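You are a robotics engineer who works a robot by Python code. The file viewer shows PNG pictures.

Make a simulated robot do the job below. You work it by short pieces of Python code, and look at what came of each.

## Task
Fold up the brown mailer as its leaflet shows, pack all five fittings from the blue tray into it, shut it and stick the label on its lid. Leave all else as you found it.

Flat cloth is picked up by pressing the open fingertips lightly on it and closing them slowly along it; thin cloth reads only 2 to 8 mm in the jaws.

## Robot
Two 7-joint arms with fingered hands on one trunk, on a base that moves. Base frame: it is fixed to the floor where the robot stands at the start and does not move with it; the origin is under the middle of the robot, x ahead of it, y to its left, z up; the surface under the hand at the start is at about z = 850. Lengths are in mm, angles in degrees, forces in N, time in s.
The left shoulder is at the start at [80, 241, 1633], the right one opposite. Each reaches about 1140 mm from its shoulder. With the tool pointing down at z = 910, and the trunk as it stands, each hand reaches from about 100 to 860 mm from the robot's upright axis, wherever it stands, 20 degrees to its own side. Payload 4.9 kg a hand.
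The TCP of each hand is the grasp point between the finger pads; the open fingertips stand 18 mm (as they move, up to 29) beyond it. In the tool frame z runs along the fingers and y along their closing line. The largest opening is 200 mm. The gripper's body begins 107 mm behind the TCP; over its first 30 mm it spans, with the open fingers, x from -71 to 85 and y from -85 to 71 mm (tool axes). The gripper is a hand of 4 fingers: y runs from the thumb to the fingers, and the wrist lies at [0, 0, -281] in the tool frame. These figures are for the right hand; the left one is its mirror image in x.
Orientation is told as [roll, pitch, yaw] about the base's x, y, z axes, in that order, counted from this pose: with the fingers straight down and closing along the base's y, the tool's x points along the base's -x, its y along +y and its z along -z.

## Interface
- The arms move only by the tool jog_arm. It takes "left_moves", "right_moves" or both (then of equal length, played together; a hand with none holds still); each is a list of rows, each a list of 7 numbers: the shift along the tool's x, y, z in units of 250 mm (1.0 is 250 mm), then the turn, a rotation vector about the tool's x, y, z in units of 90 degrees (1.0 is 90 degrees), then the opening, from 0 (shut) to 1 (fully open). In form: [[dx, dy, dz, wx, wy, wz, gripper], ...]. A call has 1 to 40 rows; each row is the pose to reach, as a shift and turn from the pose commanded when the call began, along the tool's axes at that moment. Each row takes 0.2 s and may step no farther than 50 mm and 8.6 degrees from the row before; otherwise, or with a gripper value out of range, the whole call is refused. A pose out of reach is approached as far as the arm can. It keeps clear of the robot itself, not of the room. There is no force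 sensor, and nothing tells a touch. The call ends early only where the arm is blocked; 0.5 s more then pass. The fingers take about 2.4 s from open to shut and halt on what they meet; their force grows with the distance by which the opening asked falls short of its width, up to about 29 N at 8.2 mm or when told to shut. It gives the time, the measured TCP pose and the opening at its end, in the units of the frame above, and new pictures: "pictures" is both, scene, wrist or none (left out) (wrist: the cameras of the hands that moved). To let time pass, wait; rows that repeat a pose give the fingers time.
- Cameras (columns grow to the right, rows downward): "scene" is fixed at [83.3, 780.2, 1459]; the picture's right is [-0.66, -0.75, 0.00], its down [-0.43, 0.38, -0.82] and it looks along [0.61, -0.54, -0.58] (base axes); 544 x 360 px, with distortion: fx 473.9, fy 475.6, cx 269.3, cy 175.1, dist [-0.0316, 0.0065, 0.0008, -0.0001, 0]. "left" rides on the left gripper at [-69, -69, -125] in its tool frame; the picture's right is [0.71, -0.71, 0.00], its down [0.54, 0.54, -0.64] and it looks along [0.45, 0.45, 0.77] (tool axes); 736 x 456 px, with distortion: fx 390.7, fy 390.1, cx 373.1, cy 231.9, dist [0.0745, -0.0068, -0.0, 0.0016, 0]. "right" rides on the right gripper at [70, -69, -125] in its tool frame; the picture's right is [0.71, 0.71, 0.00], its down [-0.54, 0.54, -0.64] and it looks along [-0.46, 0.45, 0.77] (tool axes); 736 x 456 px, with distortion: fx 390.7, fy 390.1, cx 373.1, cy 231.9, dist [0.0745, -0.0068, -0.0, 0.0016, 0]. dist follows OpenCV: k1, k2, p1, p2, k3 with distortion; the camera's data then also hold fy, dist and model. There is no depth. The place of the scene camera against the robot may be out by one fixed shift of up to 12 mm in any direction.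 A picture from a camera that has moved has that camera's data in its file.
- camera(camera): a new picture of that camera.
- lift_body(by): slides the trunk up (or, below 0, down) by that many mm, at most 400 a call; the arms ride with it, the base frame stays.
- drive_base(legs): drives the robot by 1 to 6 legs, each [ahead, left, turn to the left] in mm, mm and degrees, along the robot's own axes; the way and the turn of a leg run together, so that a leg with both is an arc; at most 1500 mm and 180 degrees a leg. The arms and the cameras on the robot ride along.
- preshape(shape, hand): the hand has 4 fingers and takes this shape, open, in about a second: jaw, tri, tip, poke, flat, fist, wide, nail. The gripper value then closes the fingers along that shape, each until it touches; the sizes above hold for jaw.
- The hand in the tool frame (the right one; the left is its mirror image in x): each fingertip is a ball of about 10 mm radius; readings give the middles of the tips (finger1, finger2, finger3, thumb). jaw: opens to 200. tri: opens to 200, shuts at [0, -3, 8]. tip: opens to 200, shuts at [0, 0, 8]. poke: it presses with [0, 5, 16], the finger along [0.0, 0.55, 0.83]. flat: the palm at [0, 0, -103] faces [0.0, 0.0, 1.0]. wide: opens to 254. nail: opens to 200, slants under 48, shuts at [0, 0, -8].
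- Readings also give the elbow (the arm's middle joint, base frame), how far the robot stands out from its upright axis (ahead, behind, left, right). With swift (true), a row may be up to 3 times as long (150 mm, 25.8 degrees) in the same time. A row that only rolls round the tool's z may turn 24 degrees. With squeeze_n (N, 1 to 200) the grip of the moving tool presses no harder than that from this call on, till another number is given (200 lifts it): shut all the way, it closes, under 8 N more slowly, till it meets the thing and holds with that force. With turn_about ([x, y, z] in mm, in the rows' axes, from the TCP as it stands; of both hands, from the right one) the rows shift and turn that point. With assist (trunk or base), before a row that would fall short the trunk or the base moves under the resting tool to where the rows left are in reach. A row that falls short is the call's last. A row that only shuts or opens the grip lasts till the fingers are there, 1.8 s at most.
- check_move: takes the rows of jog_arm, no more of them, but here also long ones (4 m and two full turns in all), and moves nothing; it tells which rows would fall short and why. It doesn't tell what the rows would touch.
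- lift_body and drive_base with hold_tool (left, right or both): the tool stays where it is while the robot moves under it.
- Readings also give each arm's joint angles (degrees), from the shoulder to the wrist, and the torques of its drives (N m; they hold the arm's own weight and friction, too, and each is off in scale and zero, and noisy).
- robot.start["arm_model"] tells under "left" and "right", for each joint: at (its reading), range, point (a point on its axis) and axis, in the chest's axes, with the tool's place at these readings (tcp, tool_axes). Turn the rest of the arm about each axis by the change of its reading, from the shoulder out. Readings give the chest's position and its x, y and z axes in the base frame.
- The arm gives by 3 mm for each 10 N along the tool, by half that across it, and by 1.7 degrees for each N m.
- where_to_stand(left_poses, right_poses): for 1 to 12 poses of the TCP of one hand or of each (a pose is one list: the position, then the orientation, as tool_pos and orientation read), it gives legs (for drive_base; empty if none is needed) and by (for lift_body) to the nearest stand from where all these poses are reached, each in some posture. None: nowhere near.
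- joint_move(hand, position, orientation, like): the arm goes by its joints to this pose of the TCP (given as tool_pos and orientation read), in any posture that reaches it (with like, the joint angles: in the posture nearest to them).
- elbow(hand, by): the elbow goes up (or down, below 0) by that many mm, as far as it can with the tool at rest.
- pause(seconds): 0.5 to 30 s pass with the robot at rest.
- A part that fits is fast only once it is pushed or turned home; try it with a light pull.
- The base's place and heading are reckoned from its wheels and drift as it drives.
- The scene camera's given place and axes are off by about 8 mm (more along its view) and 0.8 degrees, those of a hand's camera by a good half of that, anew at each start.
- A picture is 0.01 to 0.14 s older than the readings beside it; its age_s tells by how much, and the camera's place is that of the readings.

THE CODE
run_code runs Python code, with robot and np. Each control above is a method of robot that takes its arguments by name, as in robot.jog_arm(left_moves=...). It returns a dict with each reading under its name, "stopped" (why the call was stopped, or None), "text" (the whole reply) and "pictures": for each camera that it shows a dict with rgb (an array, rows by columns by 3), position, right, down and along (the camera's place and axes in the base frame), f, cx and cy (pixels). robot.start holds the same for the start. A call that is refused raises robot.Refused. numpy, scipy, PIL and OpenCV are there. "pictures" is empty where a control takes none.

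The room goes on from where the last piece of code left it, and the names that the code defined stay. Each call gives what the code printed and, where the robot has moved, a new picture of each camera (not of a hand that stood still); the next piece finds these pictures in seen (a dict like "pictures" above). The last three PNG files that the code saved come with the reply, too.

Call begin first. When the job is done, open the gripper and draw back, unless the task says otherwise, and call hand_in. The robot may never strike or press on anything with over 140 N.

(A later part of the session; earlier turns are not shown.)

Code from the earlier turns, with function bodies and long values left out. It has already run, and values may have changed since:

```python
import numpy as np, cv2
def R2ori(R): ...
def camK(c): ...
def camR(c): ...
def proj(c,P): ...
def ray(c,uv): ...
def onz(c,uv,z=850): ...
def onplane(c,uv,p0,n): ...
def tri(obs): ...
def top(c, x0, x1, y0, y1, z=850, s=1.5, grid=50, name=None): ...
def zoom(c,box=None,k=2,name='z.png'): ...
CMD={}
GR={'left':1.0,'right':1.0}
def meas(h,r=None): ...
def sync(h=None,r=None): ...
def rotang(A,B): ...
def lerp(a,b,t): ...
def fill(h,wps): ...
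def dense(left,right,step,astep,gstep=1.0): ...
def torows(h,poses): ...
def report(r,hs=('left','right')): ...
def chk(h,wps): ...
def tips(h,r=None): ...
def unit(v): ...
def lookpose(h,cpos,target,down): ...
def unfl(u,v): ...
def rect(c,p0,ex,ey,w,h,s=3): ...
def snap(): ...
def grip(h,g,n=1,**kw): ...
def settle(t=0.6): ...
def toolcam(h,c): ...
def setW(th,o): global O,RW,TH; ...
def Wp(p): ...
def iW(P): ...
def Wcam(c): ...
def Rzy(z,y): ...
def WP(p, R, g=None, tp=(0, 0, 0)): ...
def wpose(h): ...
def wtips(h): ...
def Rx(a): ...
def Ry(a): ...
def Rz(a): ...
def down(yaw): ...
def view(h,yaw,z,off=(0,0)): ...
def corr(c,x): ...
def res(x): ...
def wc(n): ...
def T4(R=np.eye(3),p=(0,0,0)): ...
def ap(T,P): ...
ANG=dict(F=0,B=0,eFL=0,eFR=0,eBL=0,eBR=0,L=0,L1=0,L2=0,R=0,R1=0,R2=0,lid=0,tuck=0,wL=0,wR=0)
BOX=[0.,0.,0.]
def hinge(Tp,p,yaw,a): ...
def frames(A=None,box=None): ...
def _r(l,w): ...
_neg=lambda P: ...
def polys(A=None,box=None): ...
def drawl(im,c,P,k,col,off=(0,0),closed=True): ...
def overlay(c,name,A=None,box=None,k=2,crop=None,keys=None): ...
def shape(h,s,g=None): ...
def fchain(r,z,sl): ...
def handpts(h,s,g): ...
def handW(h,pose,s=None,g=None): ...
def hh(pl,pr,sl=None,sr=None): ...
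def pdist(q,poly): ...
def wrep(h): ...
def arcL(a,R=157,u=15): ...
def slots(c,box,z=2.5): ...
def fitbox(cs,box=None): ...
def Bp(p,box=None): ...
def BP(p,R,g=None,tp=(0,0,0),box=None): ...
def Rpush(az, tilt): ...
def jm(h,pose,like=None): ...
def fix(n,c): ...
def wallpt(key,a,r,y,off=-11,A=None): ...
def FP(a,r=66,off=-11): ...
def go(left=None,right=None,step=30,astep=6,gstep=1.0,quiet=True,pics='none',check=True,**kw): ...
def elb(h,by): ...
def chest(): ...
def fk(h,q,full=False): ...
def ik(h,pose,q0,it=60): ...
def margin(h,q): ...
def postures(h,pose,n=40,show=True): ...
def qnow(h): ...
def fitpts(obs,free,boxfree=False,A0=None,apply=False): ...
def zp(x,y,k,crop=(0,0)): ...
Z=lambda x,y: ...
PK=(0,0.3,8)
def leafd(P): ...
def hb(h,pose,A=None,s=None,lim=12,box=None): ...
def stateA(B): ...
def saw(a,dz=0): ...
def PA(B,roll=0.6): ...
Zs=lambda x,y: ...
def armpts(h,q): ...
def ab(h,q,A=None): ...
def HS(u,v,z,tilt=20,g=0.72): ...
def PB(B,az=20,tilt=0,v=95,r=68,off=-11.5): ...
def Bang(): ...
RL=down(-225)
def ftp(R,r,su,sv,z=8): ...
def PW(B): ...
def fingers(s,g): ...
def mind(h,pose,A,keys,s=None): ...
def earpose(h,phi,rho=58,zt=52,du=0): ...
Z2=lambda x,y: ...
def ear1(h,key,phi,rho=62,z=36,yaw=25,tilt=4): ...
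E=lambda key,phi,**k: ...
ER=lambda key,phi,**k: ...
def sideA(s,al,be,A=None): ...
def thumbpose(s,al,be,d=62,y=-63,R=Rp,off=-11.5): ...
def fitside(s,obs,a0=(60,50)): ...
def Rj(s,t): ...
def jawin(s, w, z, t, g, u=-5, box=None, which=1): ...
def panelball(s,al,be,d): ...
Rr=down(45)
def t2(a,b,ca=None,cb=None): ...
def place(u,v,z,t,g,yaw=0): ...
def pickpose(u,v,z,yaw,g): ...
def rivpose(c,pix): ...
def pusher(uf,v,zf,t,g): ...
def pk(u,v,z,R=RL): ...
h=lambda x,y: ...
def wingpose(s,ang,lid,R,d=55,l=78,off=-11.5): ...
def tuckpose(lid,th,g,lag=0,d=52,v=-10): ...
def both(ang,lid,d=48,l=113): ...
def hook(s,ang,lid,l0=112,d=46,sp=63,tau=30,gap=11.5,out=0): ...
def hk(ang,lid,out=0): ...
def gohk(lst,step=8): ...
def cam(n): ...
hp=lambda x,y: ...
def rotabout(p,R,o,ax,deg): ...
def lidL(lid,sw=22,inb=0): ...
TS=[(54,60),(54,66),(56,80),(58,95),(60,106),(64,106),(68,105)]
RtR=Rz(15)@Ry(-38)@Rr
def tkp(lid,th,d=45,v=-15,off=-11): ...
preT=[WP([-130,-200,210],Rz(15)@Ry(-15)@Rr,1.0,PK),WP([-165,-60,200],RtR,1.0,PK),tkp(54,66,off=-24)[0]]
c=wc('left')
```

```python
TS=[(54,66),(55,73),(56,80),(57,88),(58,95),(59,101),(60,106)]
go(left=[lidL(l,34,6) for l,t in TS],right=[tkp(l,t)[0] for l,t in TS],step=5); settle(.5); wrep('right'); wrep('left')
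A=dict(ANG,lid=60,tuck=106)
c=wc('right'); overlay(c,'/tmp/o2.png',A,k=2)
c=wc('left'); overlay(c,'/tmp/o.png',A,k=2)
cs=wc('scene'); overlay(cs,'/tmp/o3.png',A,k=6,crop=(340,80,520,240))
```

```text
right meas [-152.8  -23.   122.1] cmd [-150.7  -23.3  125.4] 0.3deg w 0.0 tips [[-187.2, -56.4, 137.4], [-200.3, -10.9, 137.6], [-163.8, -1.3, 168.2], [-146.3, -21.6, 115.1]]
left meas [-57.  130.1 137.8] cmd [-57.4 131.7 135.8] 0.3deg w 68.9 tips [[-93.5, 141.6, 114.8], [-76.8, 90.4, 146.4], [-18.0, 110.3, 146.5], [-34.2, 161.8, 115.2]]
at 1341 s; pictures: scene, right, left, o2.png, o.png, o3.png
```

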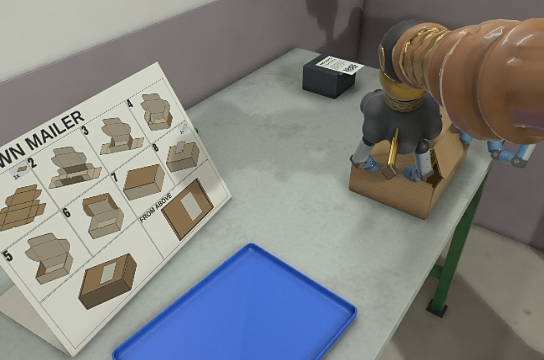

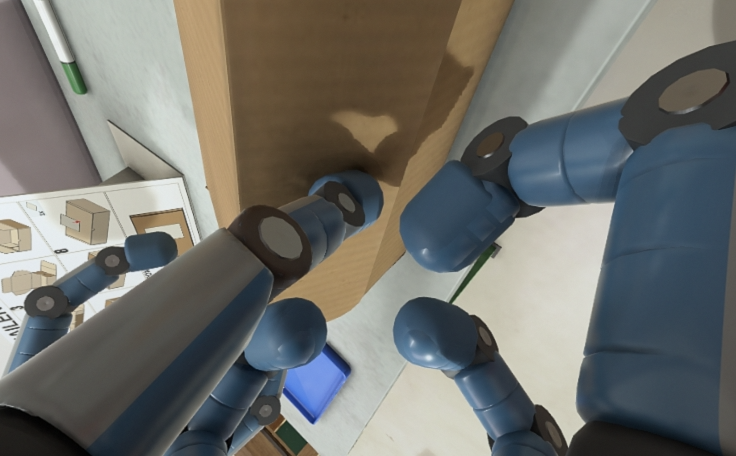

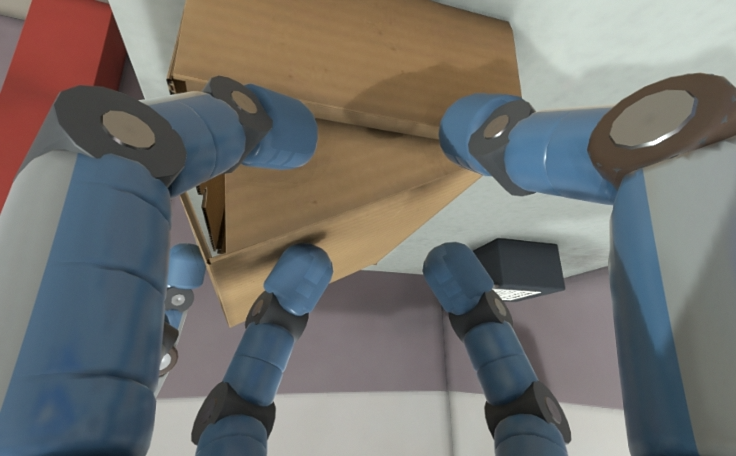

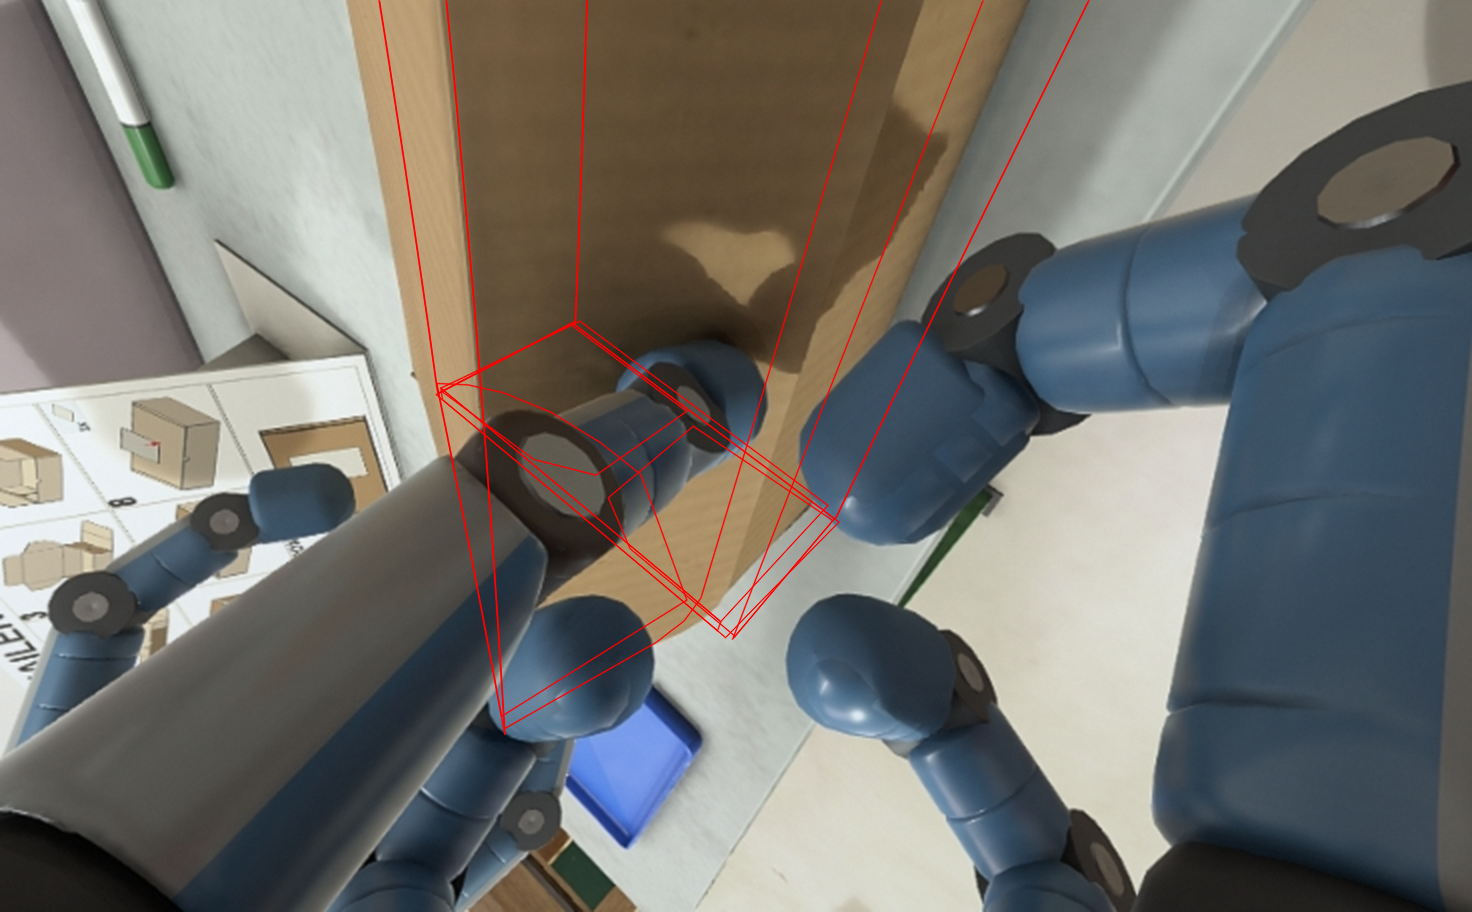

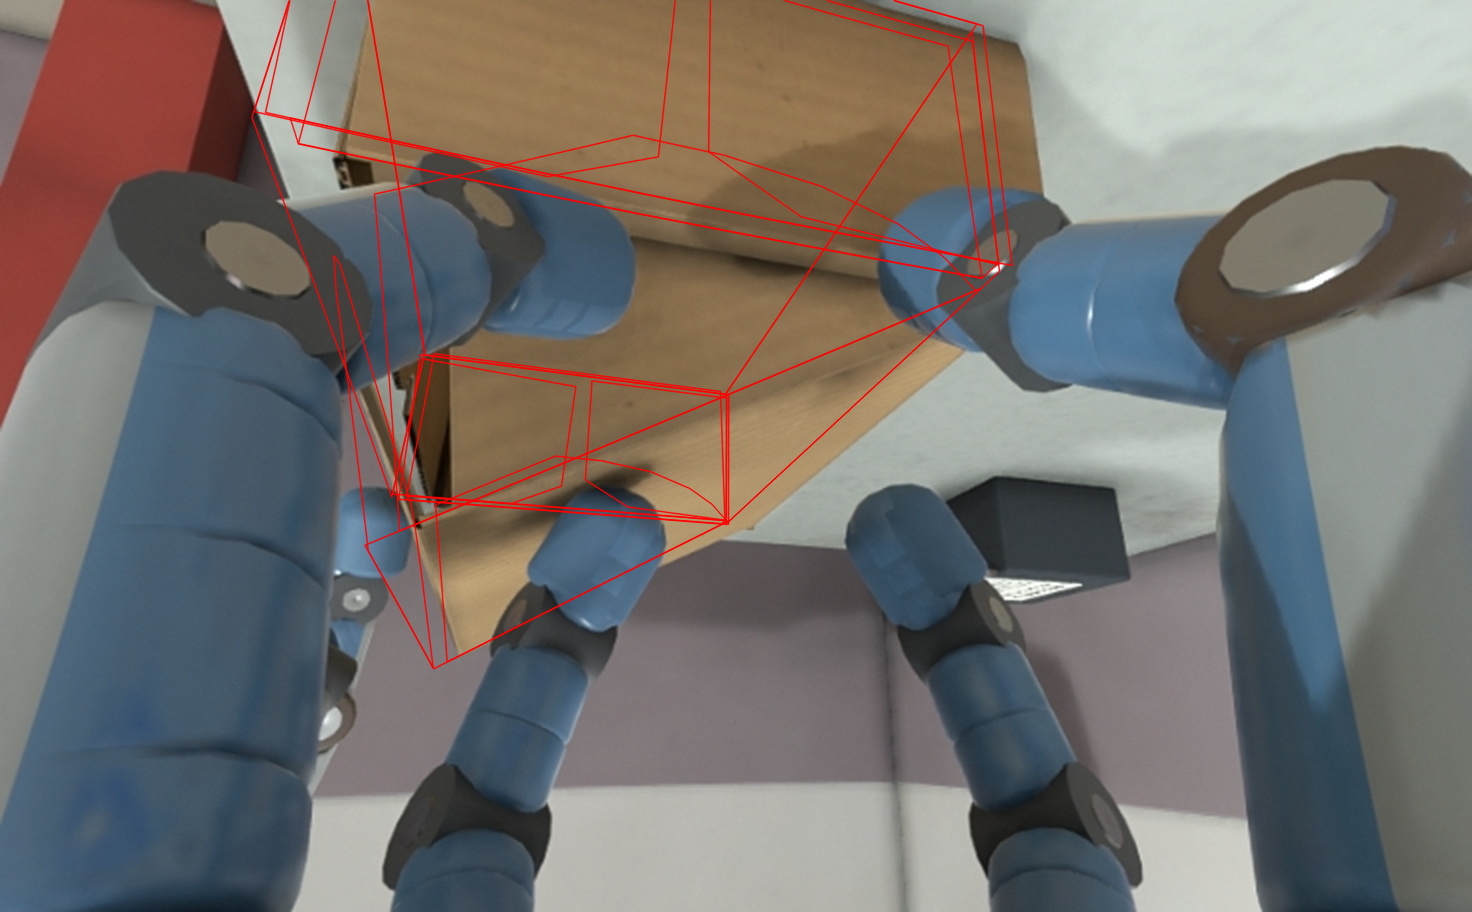

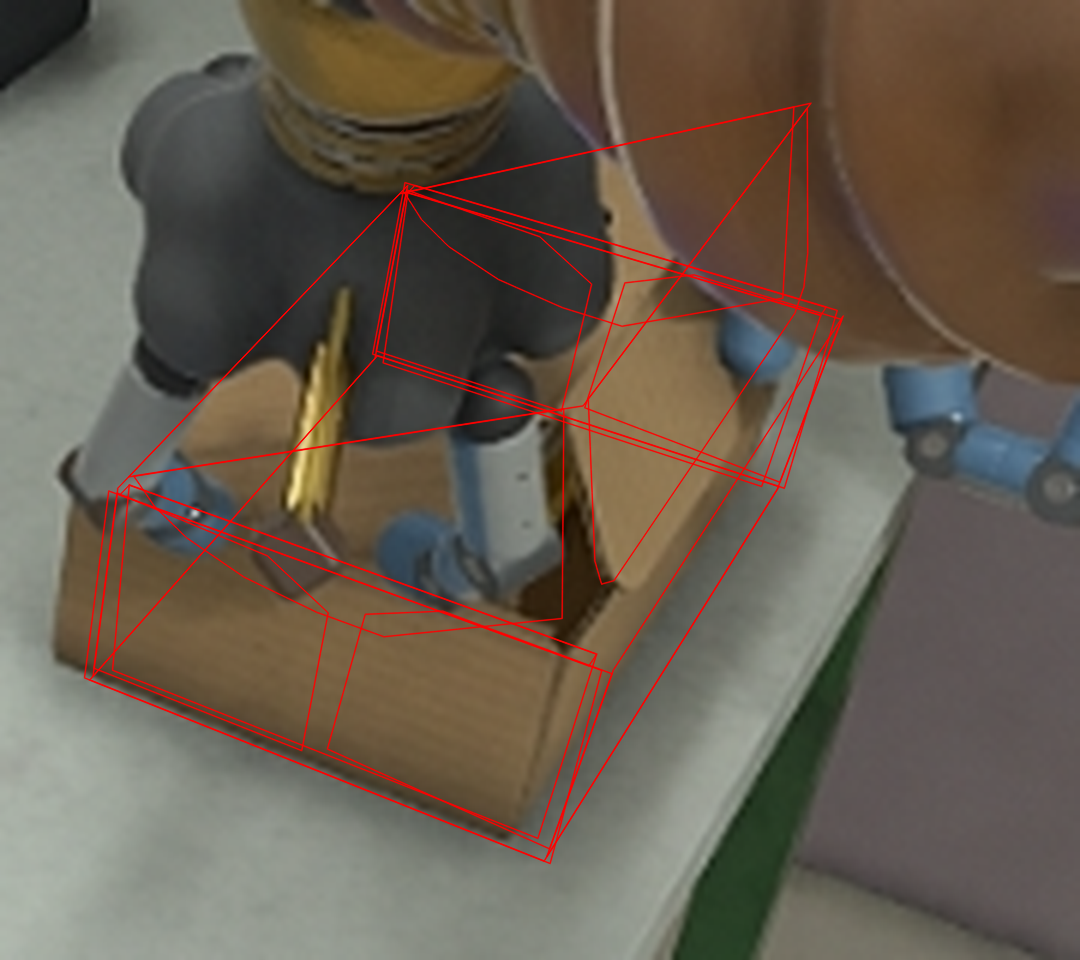

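```python
cl=wc('left'); cs=wc('scene'); cr=wc('right')
h2=lambda x,y:np.array([x,y])/2-0.25; h6=lambda x,y:np.array([x,y])/6+[340,80]-0.42
obs=[(cl,'L',(0,-82.5,-1.3),h2(1018,44)),(cl,'L',(78.5,82.5,-1.3),h2(338,158)),(cl,'lid',(160,117.5,-1.3),h2(420,527)),(cl,'lid',(160,-117.5,-1.3),h2(460,655)),(cl,'R',(78.5,82.5,-1.3),h2(752,528)),
(cs,'L',(0,-82.5,-1.3),h6(54,655)),(cs,'L',(0,82.5,-1.3),h6(510,838)),(cs,'tuck',(69,105),h6(622,585)),(cr,'L',(78.5,-82.5),h2(413,375))]
fitpts(obs,['lid','tuck'],boxfree=True,A0={'lid':62,'tuck':92},apply=True); BOX[:]=[float(x) for x in BOX]
overlay(cr,'/tmp/o2.png',k=2); overlay(cs,'/tmp/o3.png',k=6,crop=(340,80,520,240))
T=frames(); print('tip',ap(T['tuck'],[71,0,0]),'front top',ap(T['F'],[78.5,0,0]))
for hh_,i,k in (('right',3,'tuck'),('left',1,'lid')):
    p=np.array(wtips(hh_))[i]; print(T[k][:3,:3].T@(p-T[k][:3,3]))
```

```text
{'lid': np.float64(63.1), 'tuck': np.float64(92.6)} [-53.7 -12.2   1.5] res 3.9
tip [-143.65  -14.61   87.78] front top [-139.41  -14.49   79.85]
[ 47.28  -6.94 -13.8 ]
[120.18 103.16 -12.85]
at 1341 s; pictures: o2.png, o3.png
```

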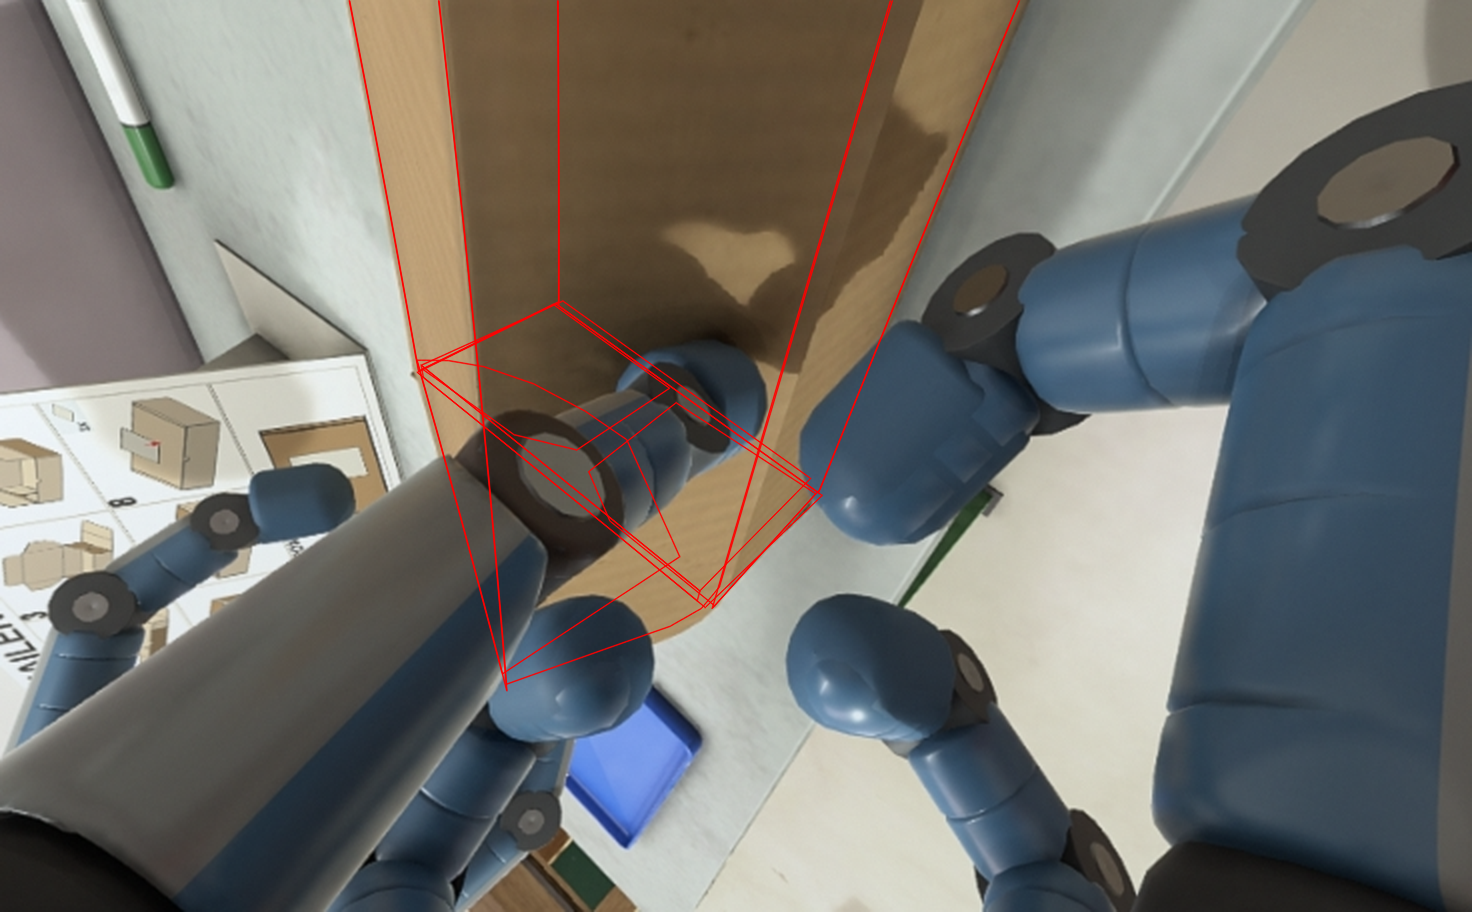

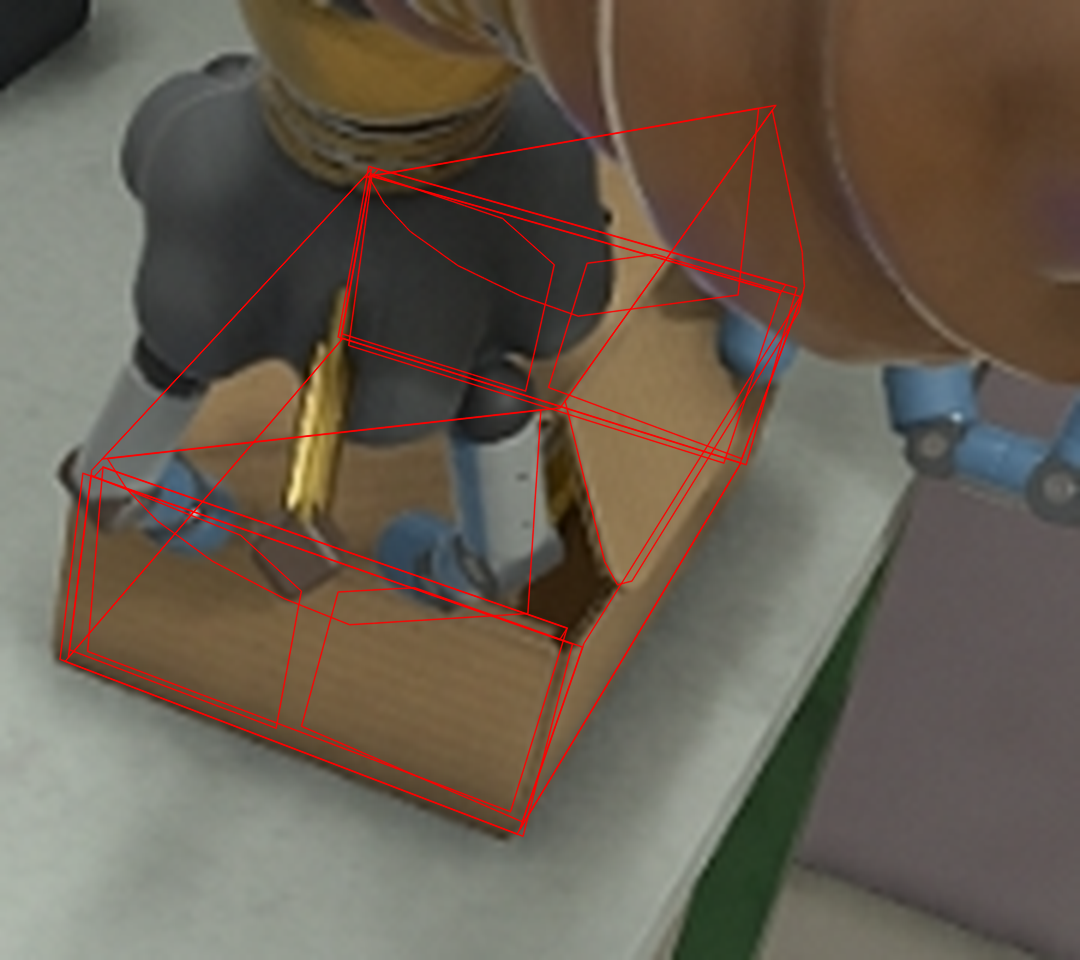

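```python
BOX[:]=[-53,-8,1.2]
pc=iW(CMD['left'][0]); Rc=RW.T@CMD['left'][1]
W1=[WP(pc+[15,25,35],Rc,GR['left']),BP([110,150,170],RL,0.3),BP([125,30,150],RL,0.3)]
for q in W1: print(hb('left',q,None,'jaw'),hh(q,CMD['right']+(1.0,),'jaw','poke'))
go(left=W1[:2],step=15); settle(.7)
cl=wc('left'); overlay(cl,'/tmp/o.png',k=2)
cs=wc('scene'); overlay(cs,'/tmp/o3.png',k=6,crop=(340,80,520,240))
```

```text
[] (81, 'f2.0', 'f3.0')
[] (140, 'f2.0', 'f3.0')
[] (152, 'f1.0', 'f3.1')
at 1345 s; pictures: scene, left, o.png, o3.png
```

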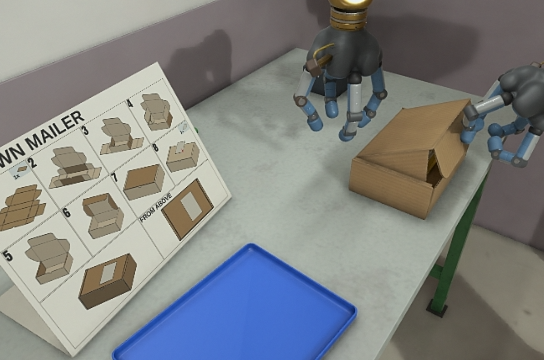

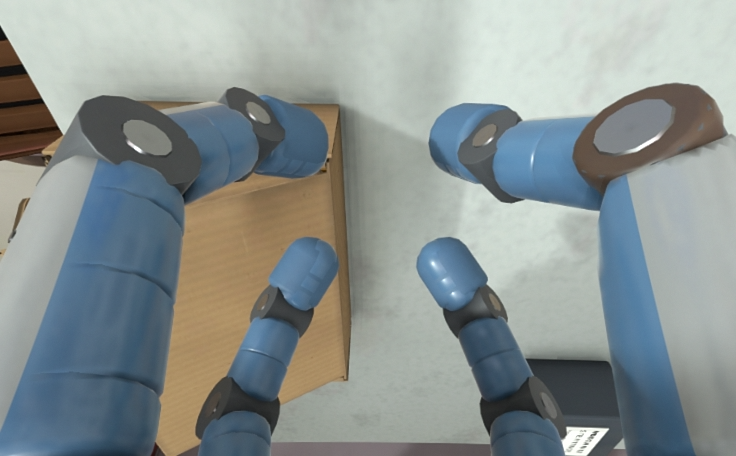

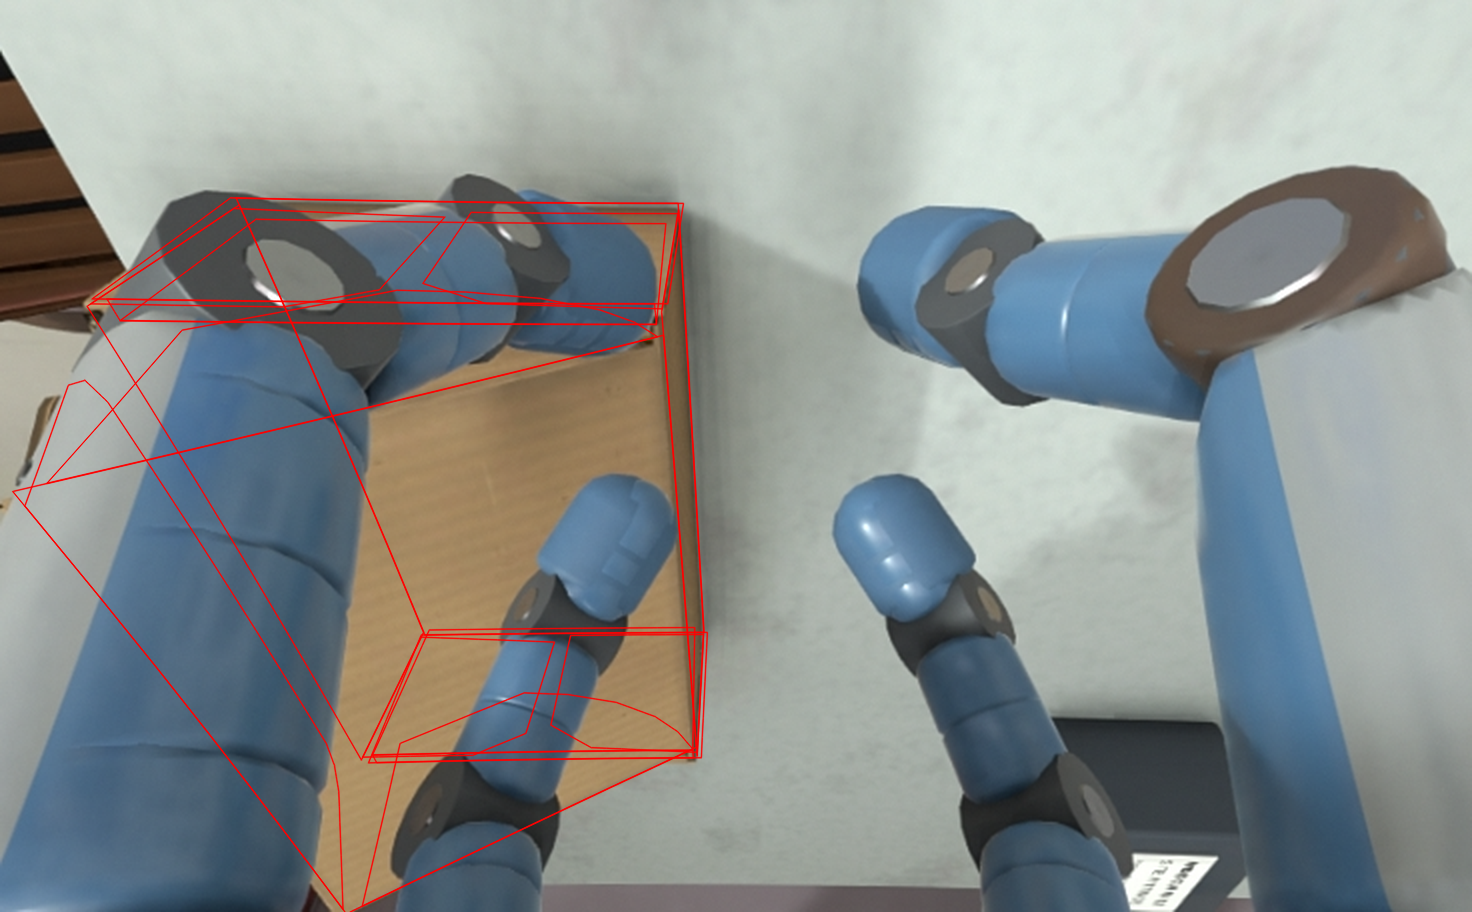

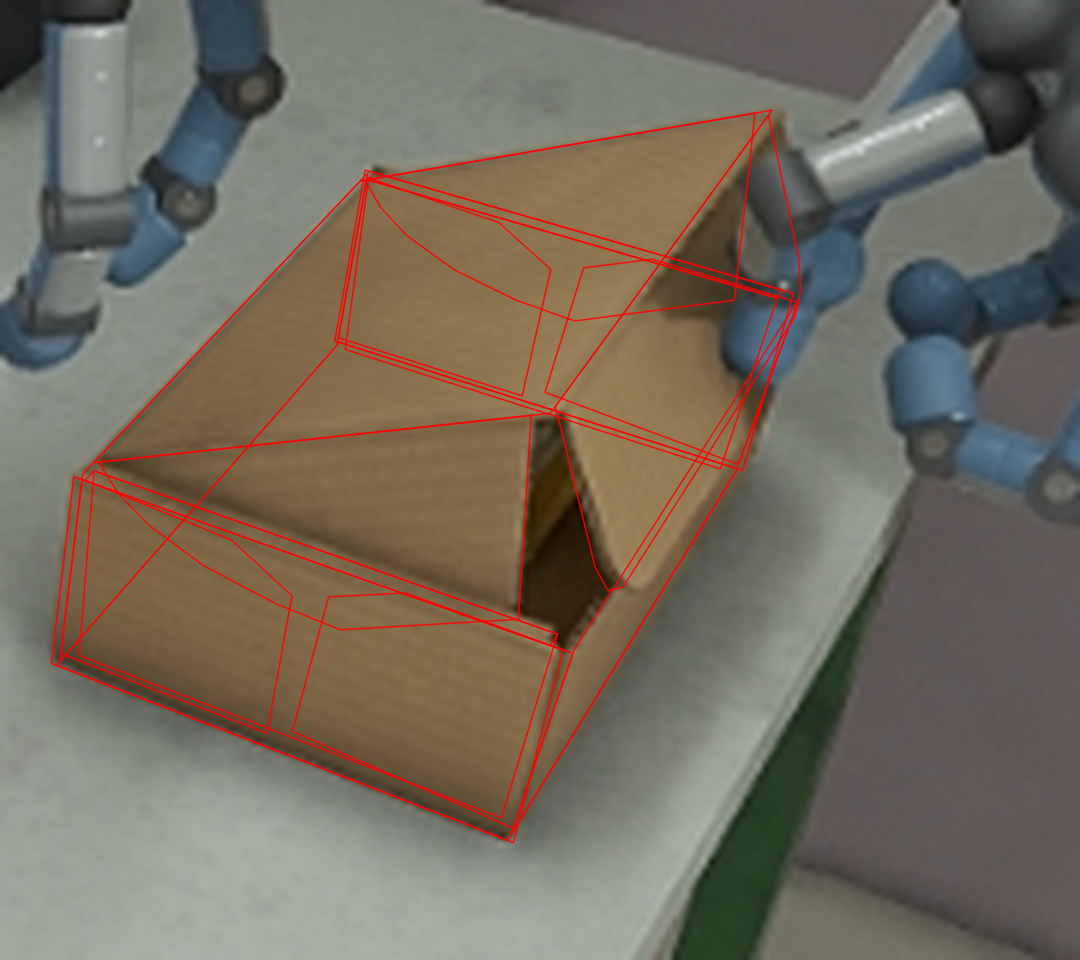

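```python
BOX[:]=[-55,-9,1.0]; ANG.update(B=91.5,lid=62,tuck=88)
def brace(u,z,v=10,g=0.3): 
    r=(10+100*g)/np.sqrt(2); return BP([u+r,v,z],RL,g,(0,0,8))
print(hb('left',brace(93,66),None,'jaw'),hb('left',brace(93,66),dict(ANG,lid=42),'jaw'))
go(left=[brace(104,150),brace(102,66),brace(93.5,66)],step=12); settle(.5); wrep('left')
pc=iW(CMD['right'][0])
go(right=[WP(pc+[-12,0,6],RtR,1.0),WP(pc+[-22,0,18],RtR,1.0),WP(pc+[-30,0,40],RtR,1.0),WP(pc+[-34,0,62],RtR,1.0)],step=5); settle(.7); wrep('right')
cs=wc('scene'); overlay(cs,'/tmp/o3.png',dict(ANG,lid=55,tuck=66),k=6,crop=(340,60,520,240))
```

```text
['B:f1.2 -3', 'B:f2.2 -3', 'lid:f1.2 -3', 'lid:f2.2 -3'] ['B:f1.2 -3', 'B:f2.2 -3', 'lid:f1.2 -3', 'lid:f2.2 -3']
left meas [70.   2.5 78.5] cmd [66.6  3.1 74. ] 0.7deg w 59.5 tips [[43.2, 29.4, 70.9], [43.8, -25.9, 70.7], [99.2, -24.9, 70.3], [98.1, 30.8, 69.8]]
right meas [-184.4  -22.1  185.1] cmd [-184.7  -23.3  187.4] 0.2deg w 0.0 tips [[-218.8, -55.6, 200.3], [-232.0, -10.1, 200.6], [-195.5, -0.5, 231.2], [-179.4, -21.8, 178.7]]
at 1355 s; pictures: scene, right, left, o3.png
```

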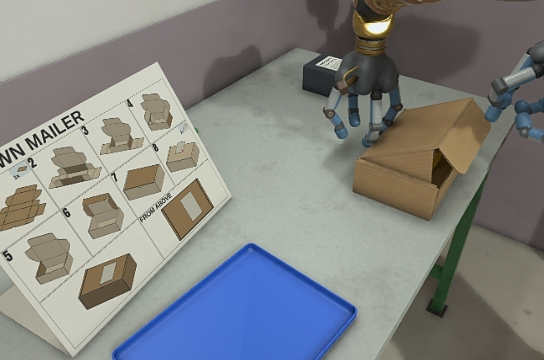

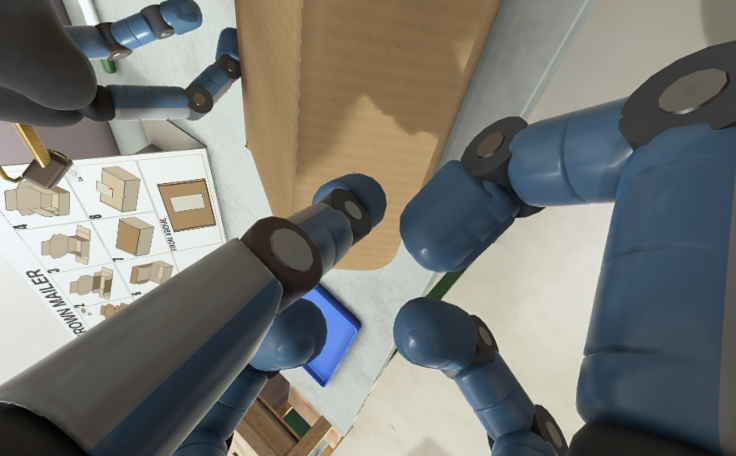

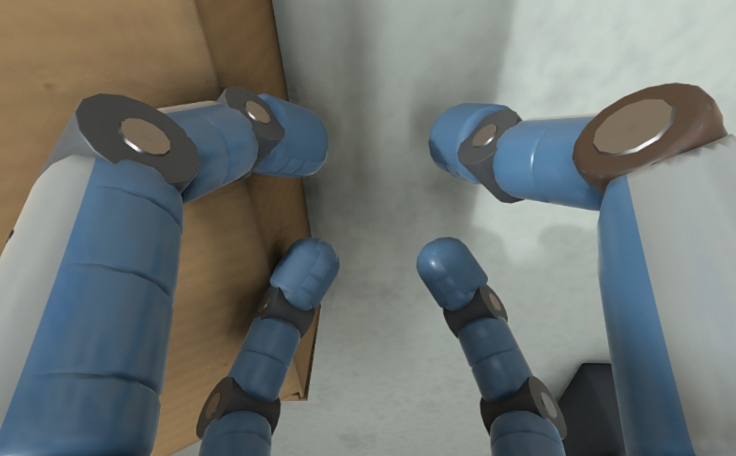

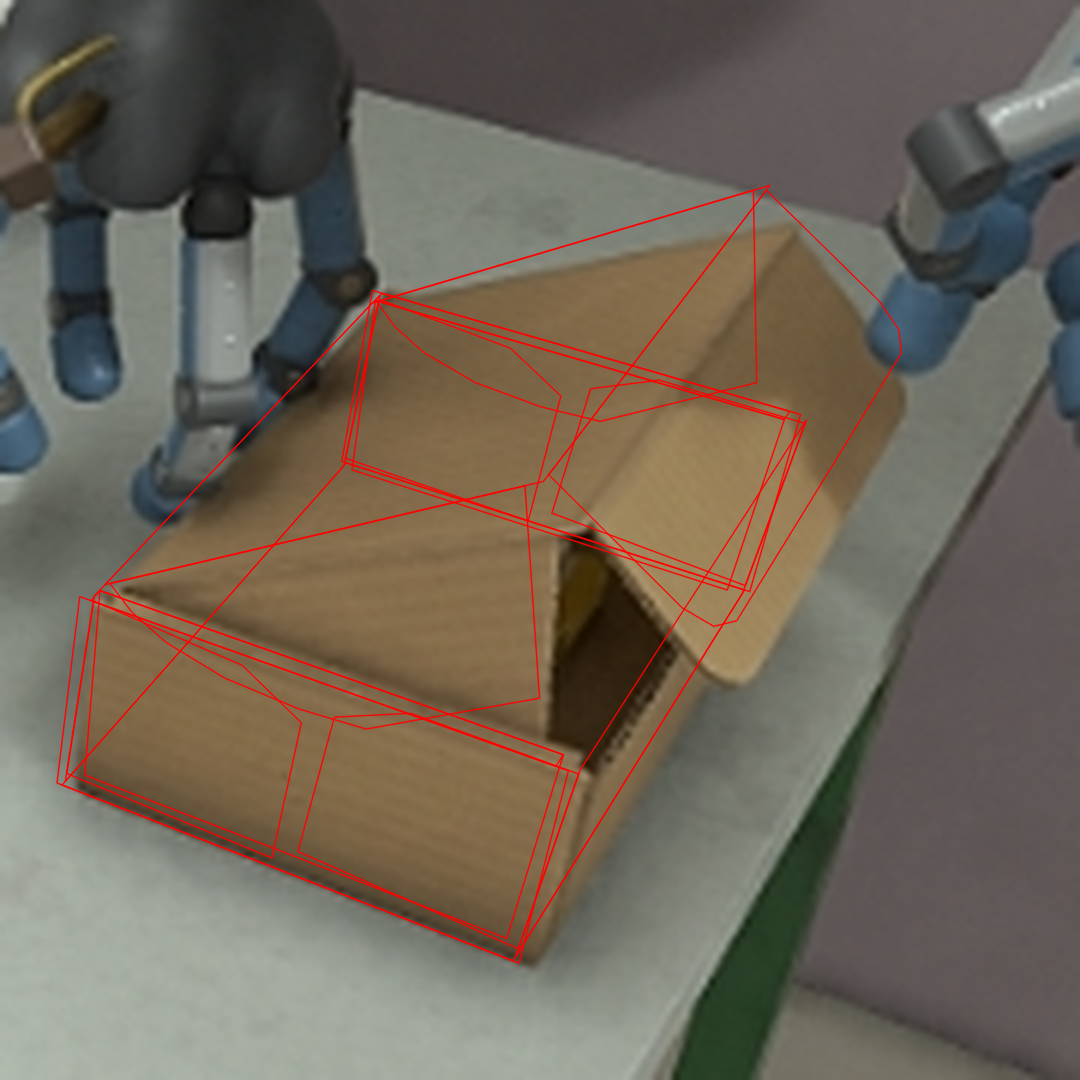

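```python
go(right=[WP([-190,-40,230],RtR,1.0)]); shape('right','jaw',0.334); settle(.5)
cl=wc('left'); cs=wc('scene'); cr=wc('right')
h6=lambda x,y:np.array([x,y])/6+[340,60]-0.42
obs=[(cs,'L',(0,-82.5,-1.3),h6(78,788)),(cs,'L',(0,82.5,-1.3),h6(535,966)),(cs,'L',(78.5,82.5,-1.3),h6(586,778)),(cs,'lid',(160,117.5,-1.3),h6(594,524)),(cs,'lid',(160,-117.5,-1.3),h6(794,226)),(cs,'tuck',(68,107),h6(730,685)),(cs,'tuck',(68,-107),h6(905,400)),(cl,'R',(78.5,82.5,-1.3),np.array([307,400.]))]
fitpts(obs,['lid','tuck'],boxfree=True,A0={'lid':62,'tuck':68},apply=True); BOX[:]=[float(x) for x in BOX]
overlay(cr,'/tmp/o2.png',k=2); overlay(cl,'/tmp/o.png',k=2)
```

```text
{'lid': np.float64(60.3), 'tuck': np.float64(68.7)} [-60.2  -6.5   2.2] res 2.1
at 1362 s; pictures: scene, right, left, o2.png, o.png
```

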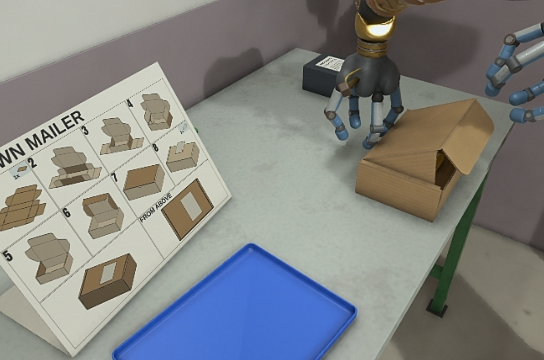

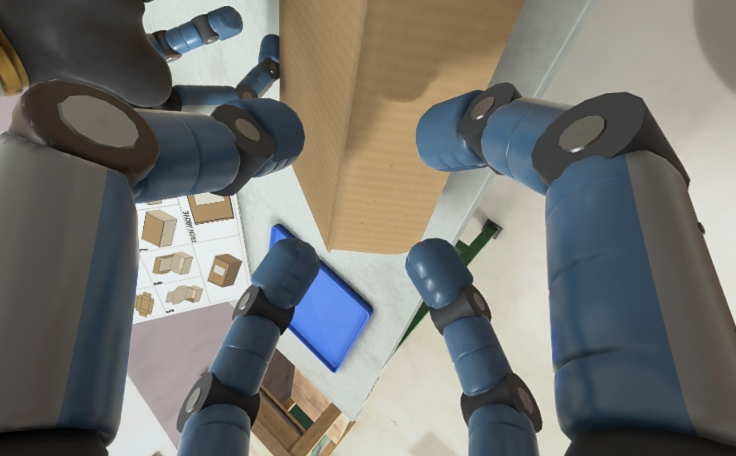

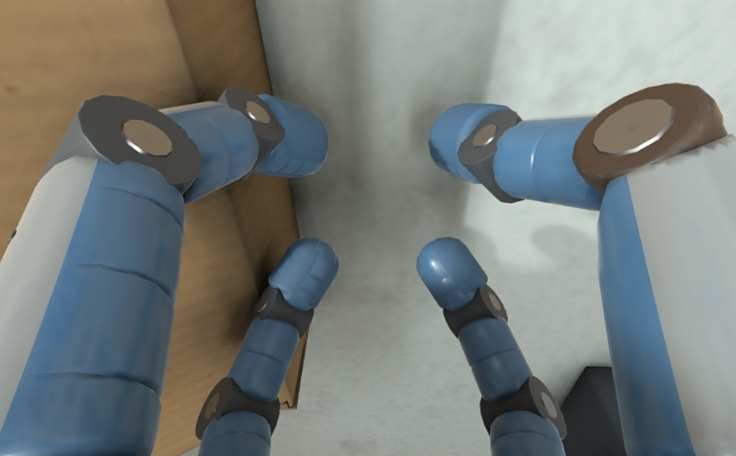

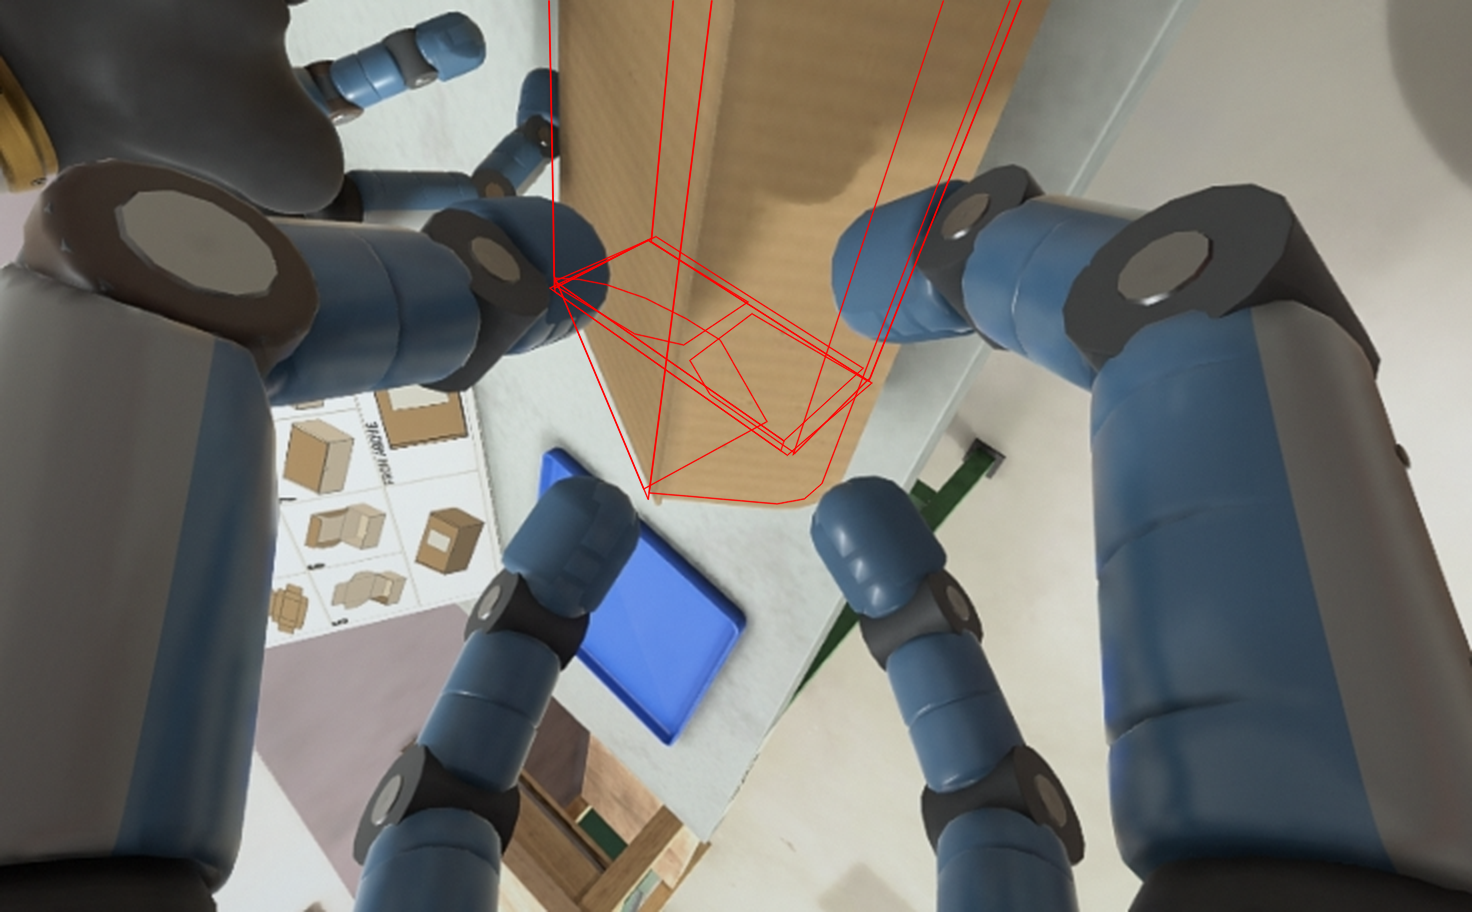

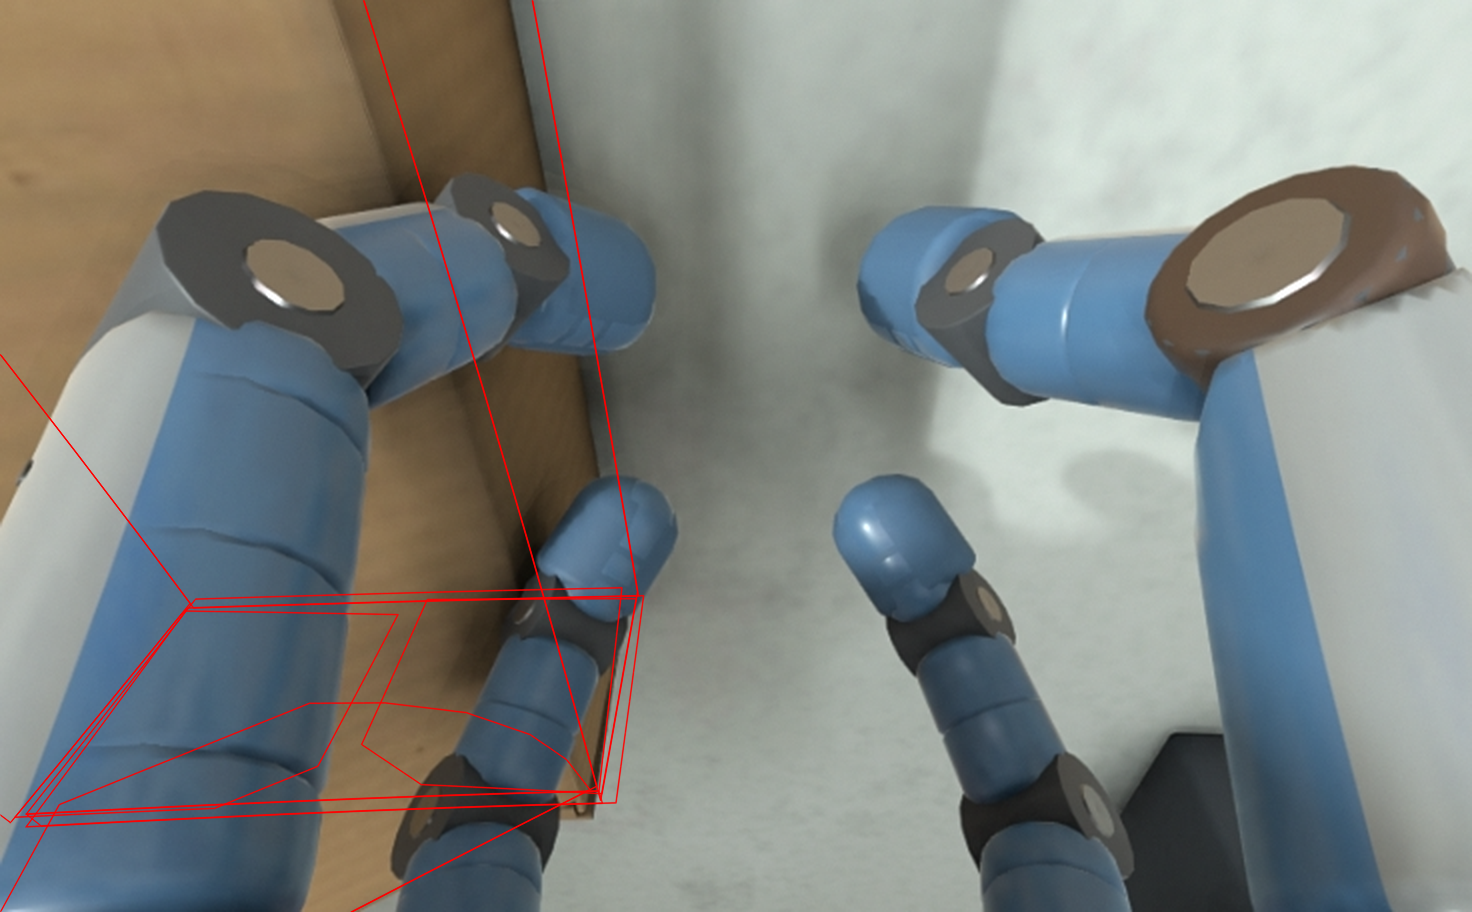

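```python
wrep('left')
BOX[:]=[-66,-7,1.8]
cs=wc('scene'); overlay(cs,'/tmp/o3.png',k=6,crop=(340,60,520,240))
cl=wc('left'); cr=wc('right')
overlay(cr,'/tmp/o2.png',k=2); overlay(cl,'/tmp/o.png',k=2)
```

```text
left meas [66.2  0.5 75.5] cmd [66.6  3.1 74. ] 0.1deg w 60.0 tips [[37.3, 28.2, 67.9], [38.0, -28.3, 67.7], [95.5, -27.1, 67.7], [94.4, 28.7, 67.0]]
at 1362 s; pictures: o3.png, o2.png, o.png
```

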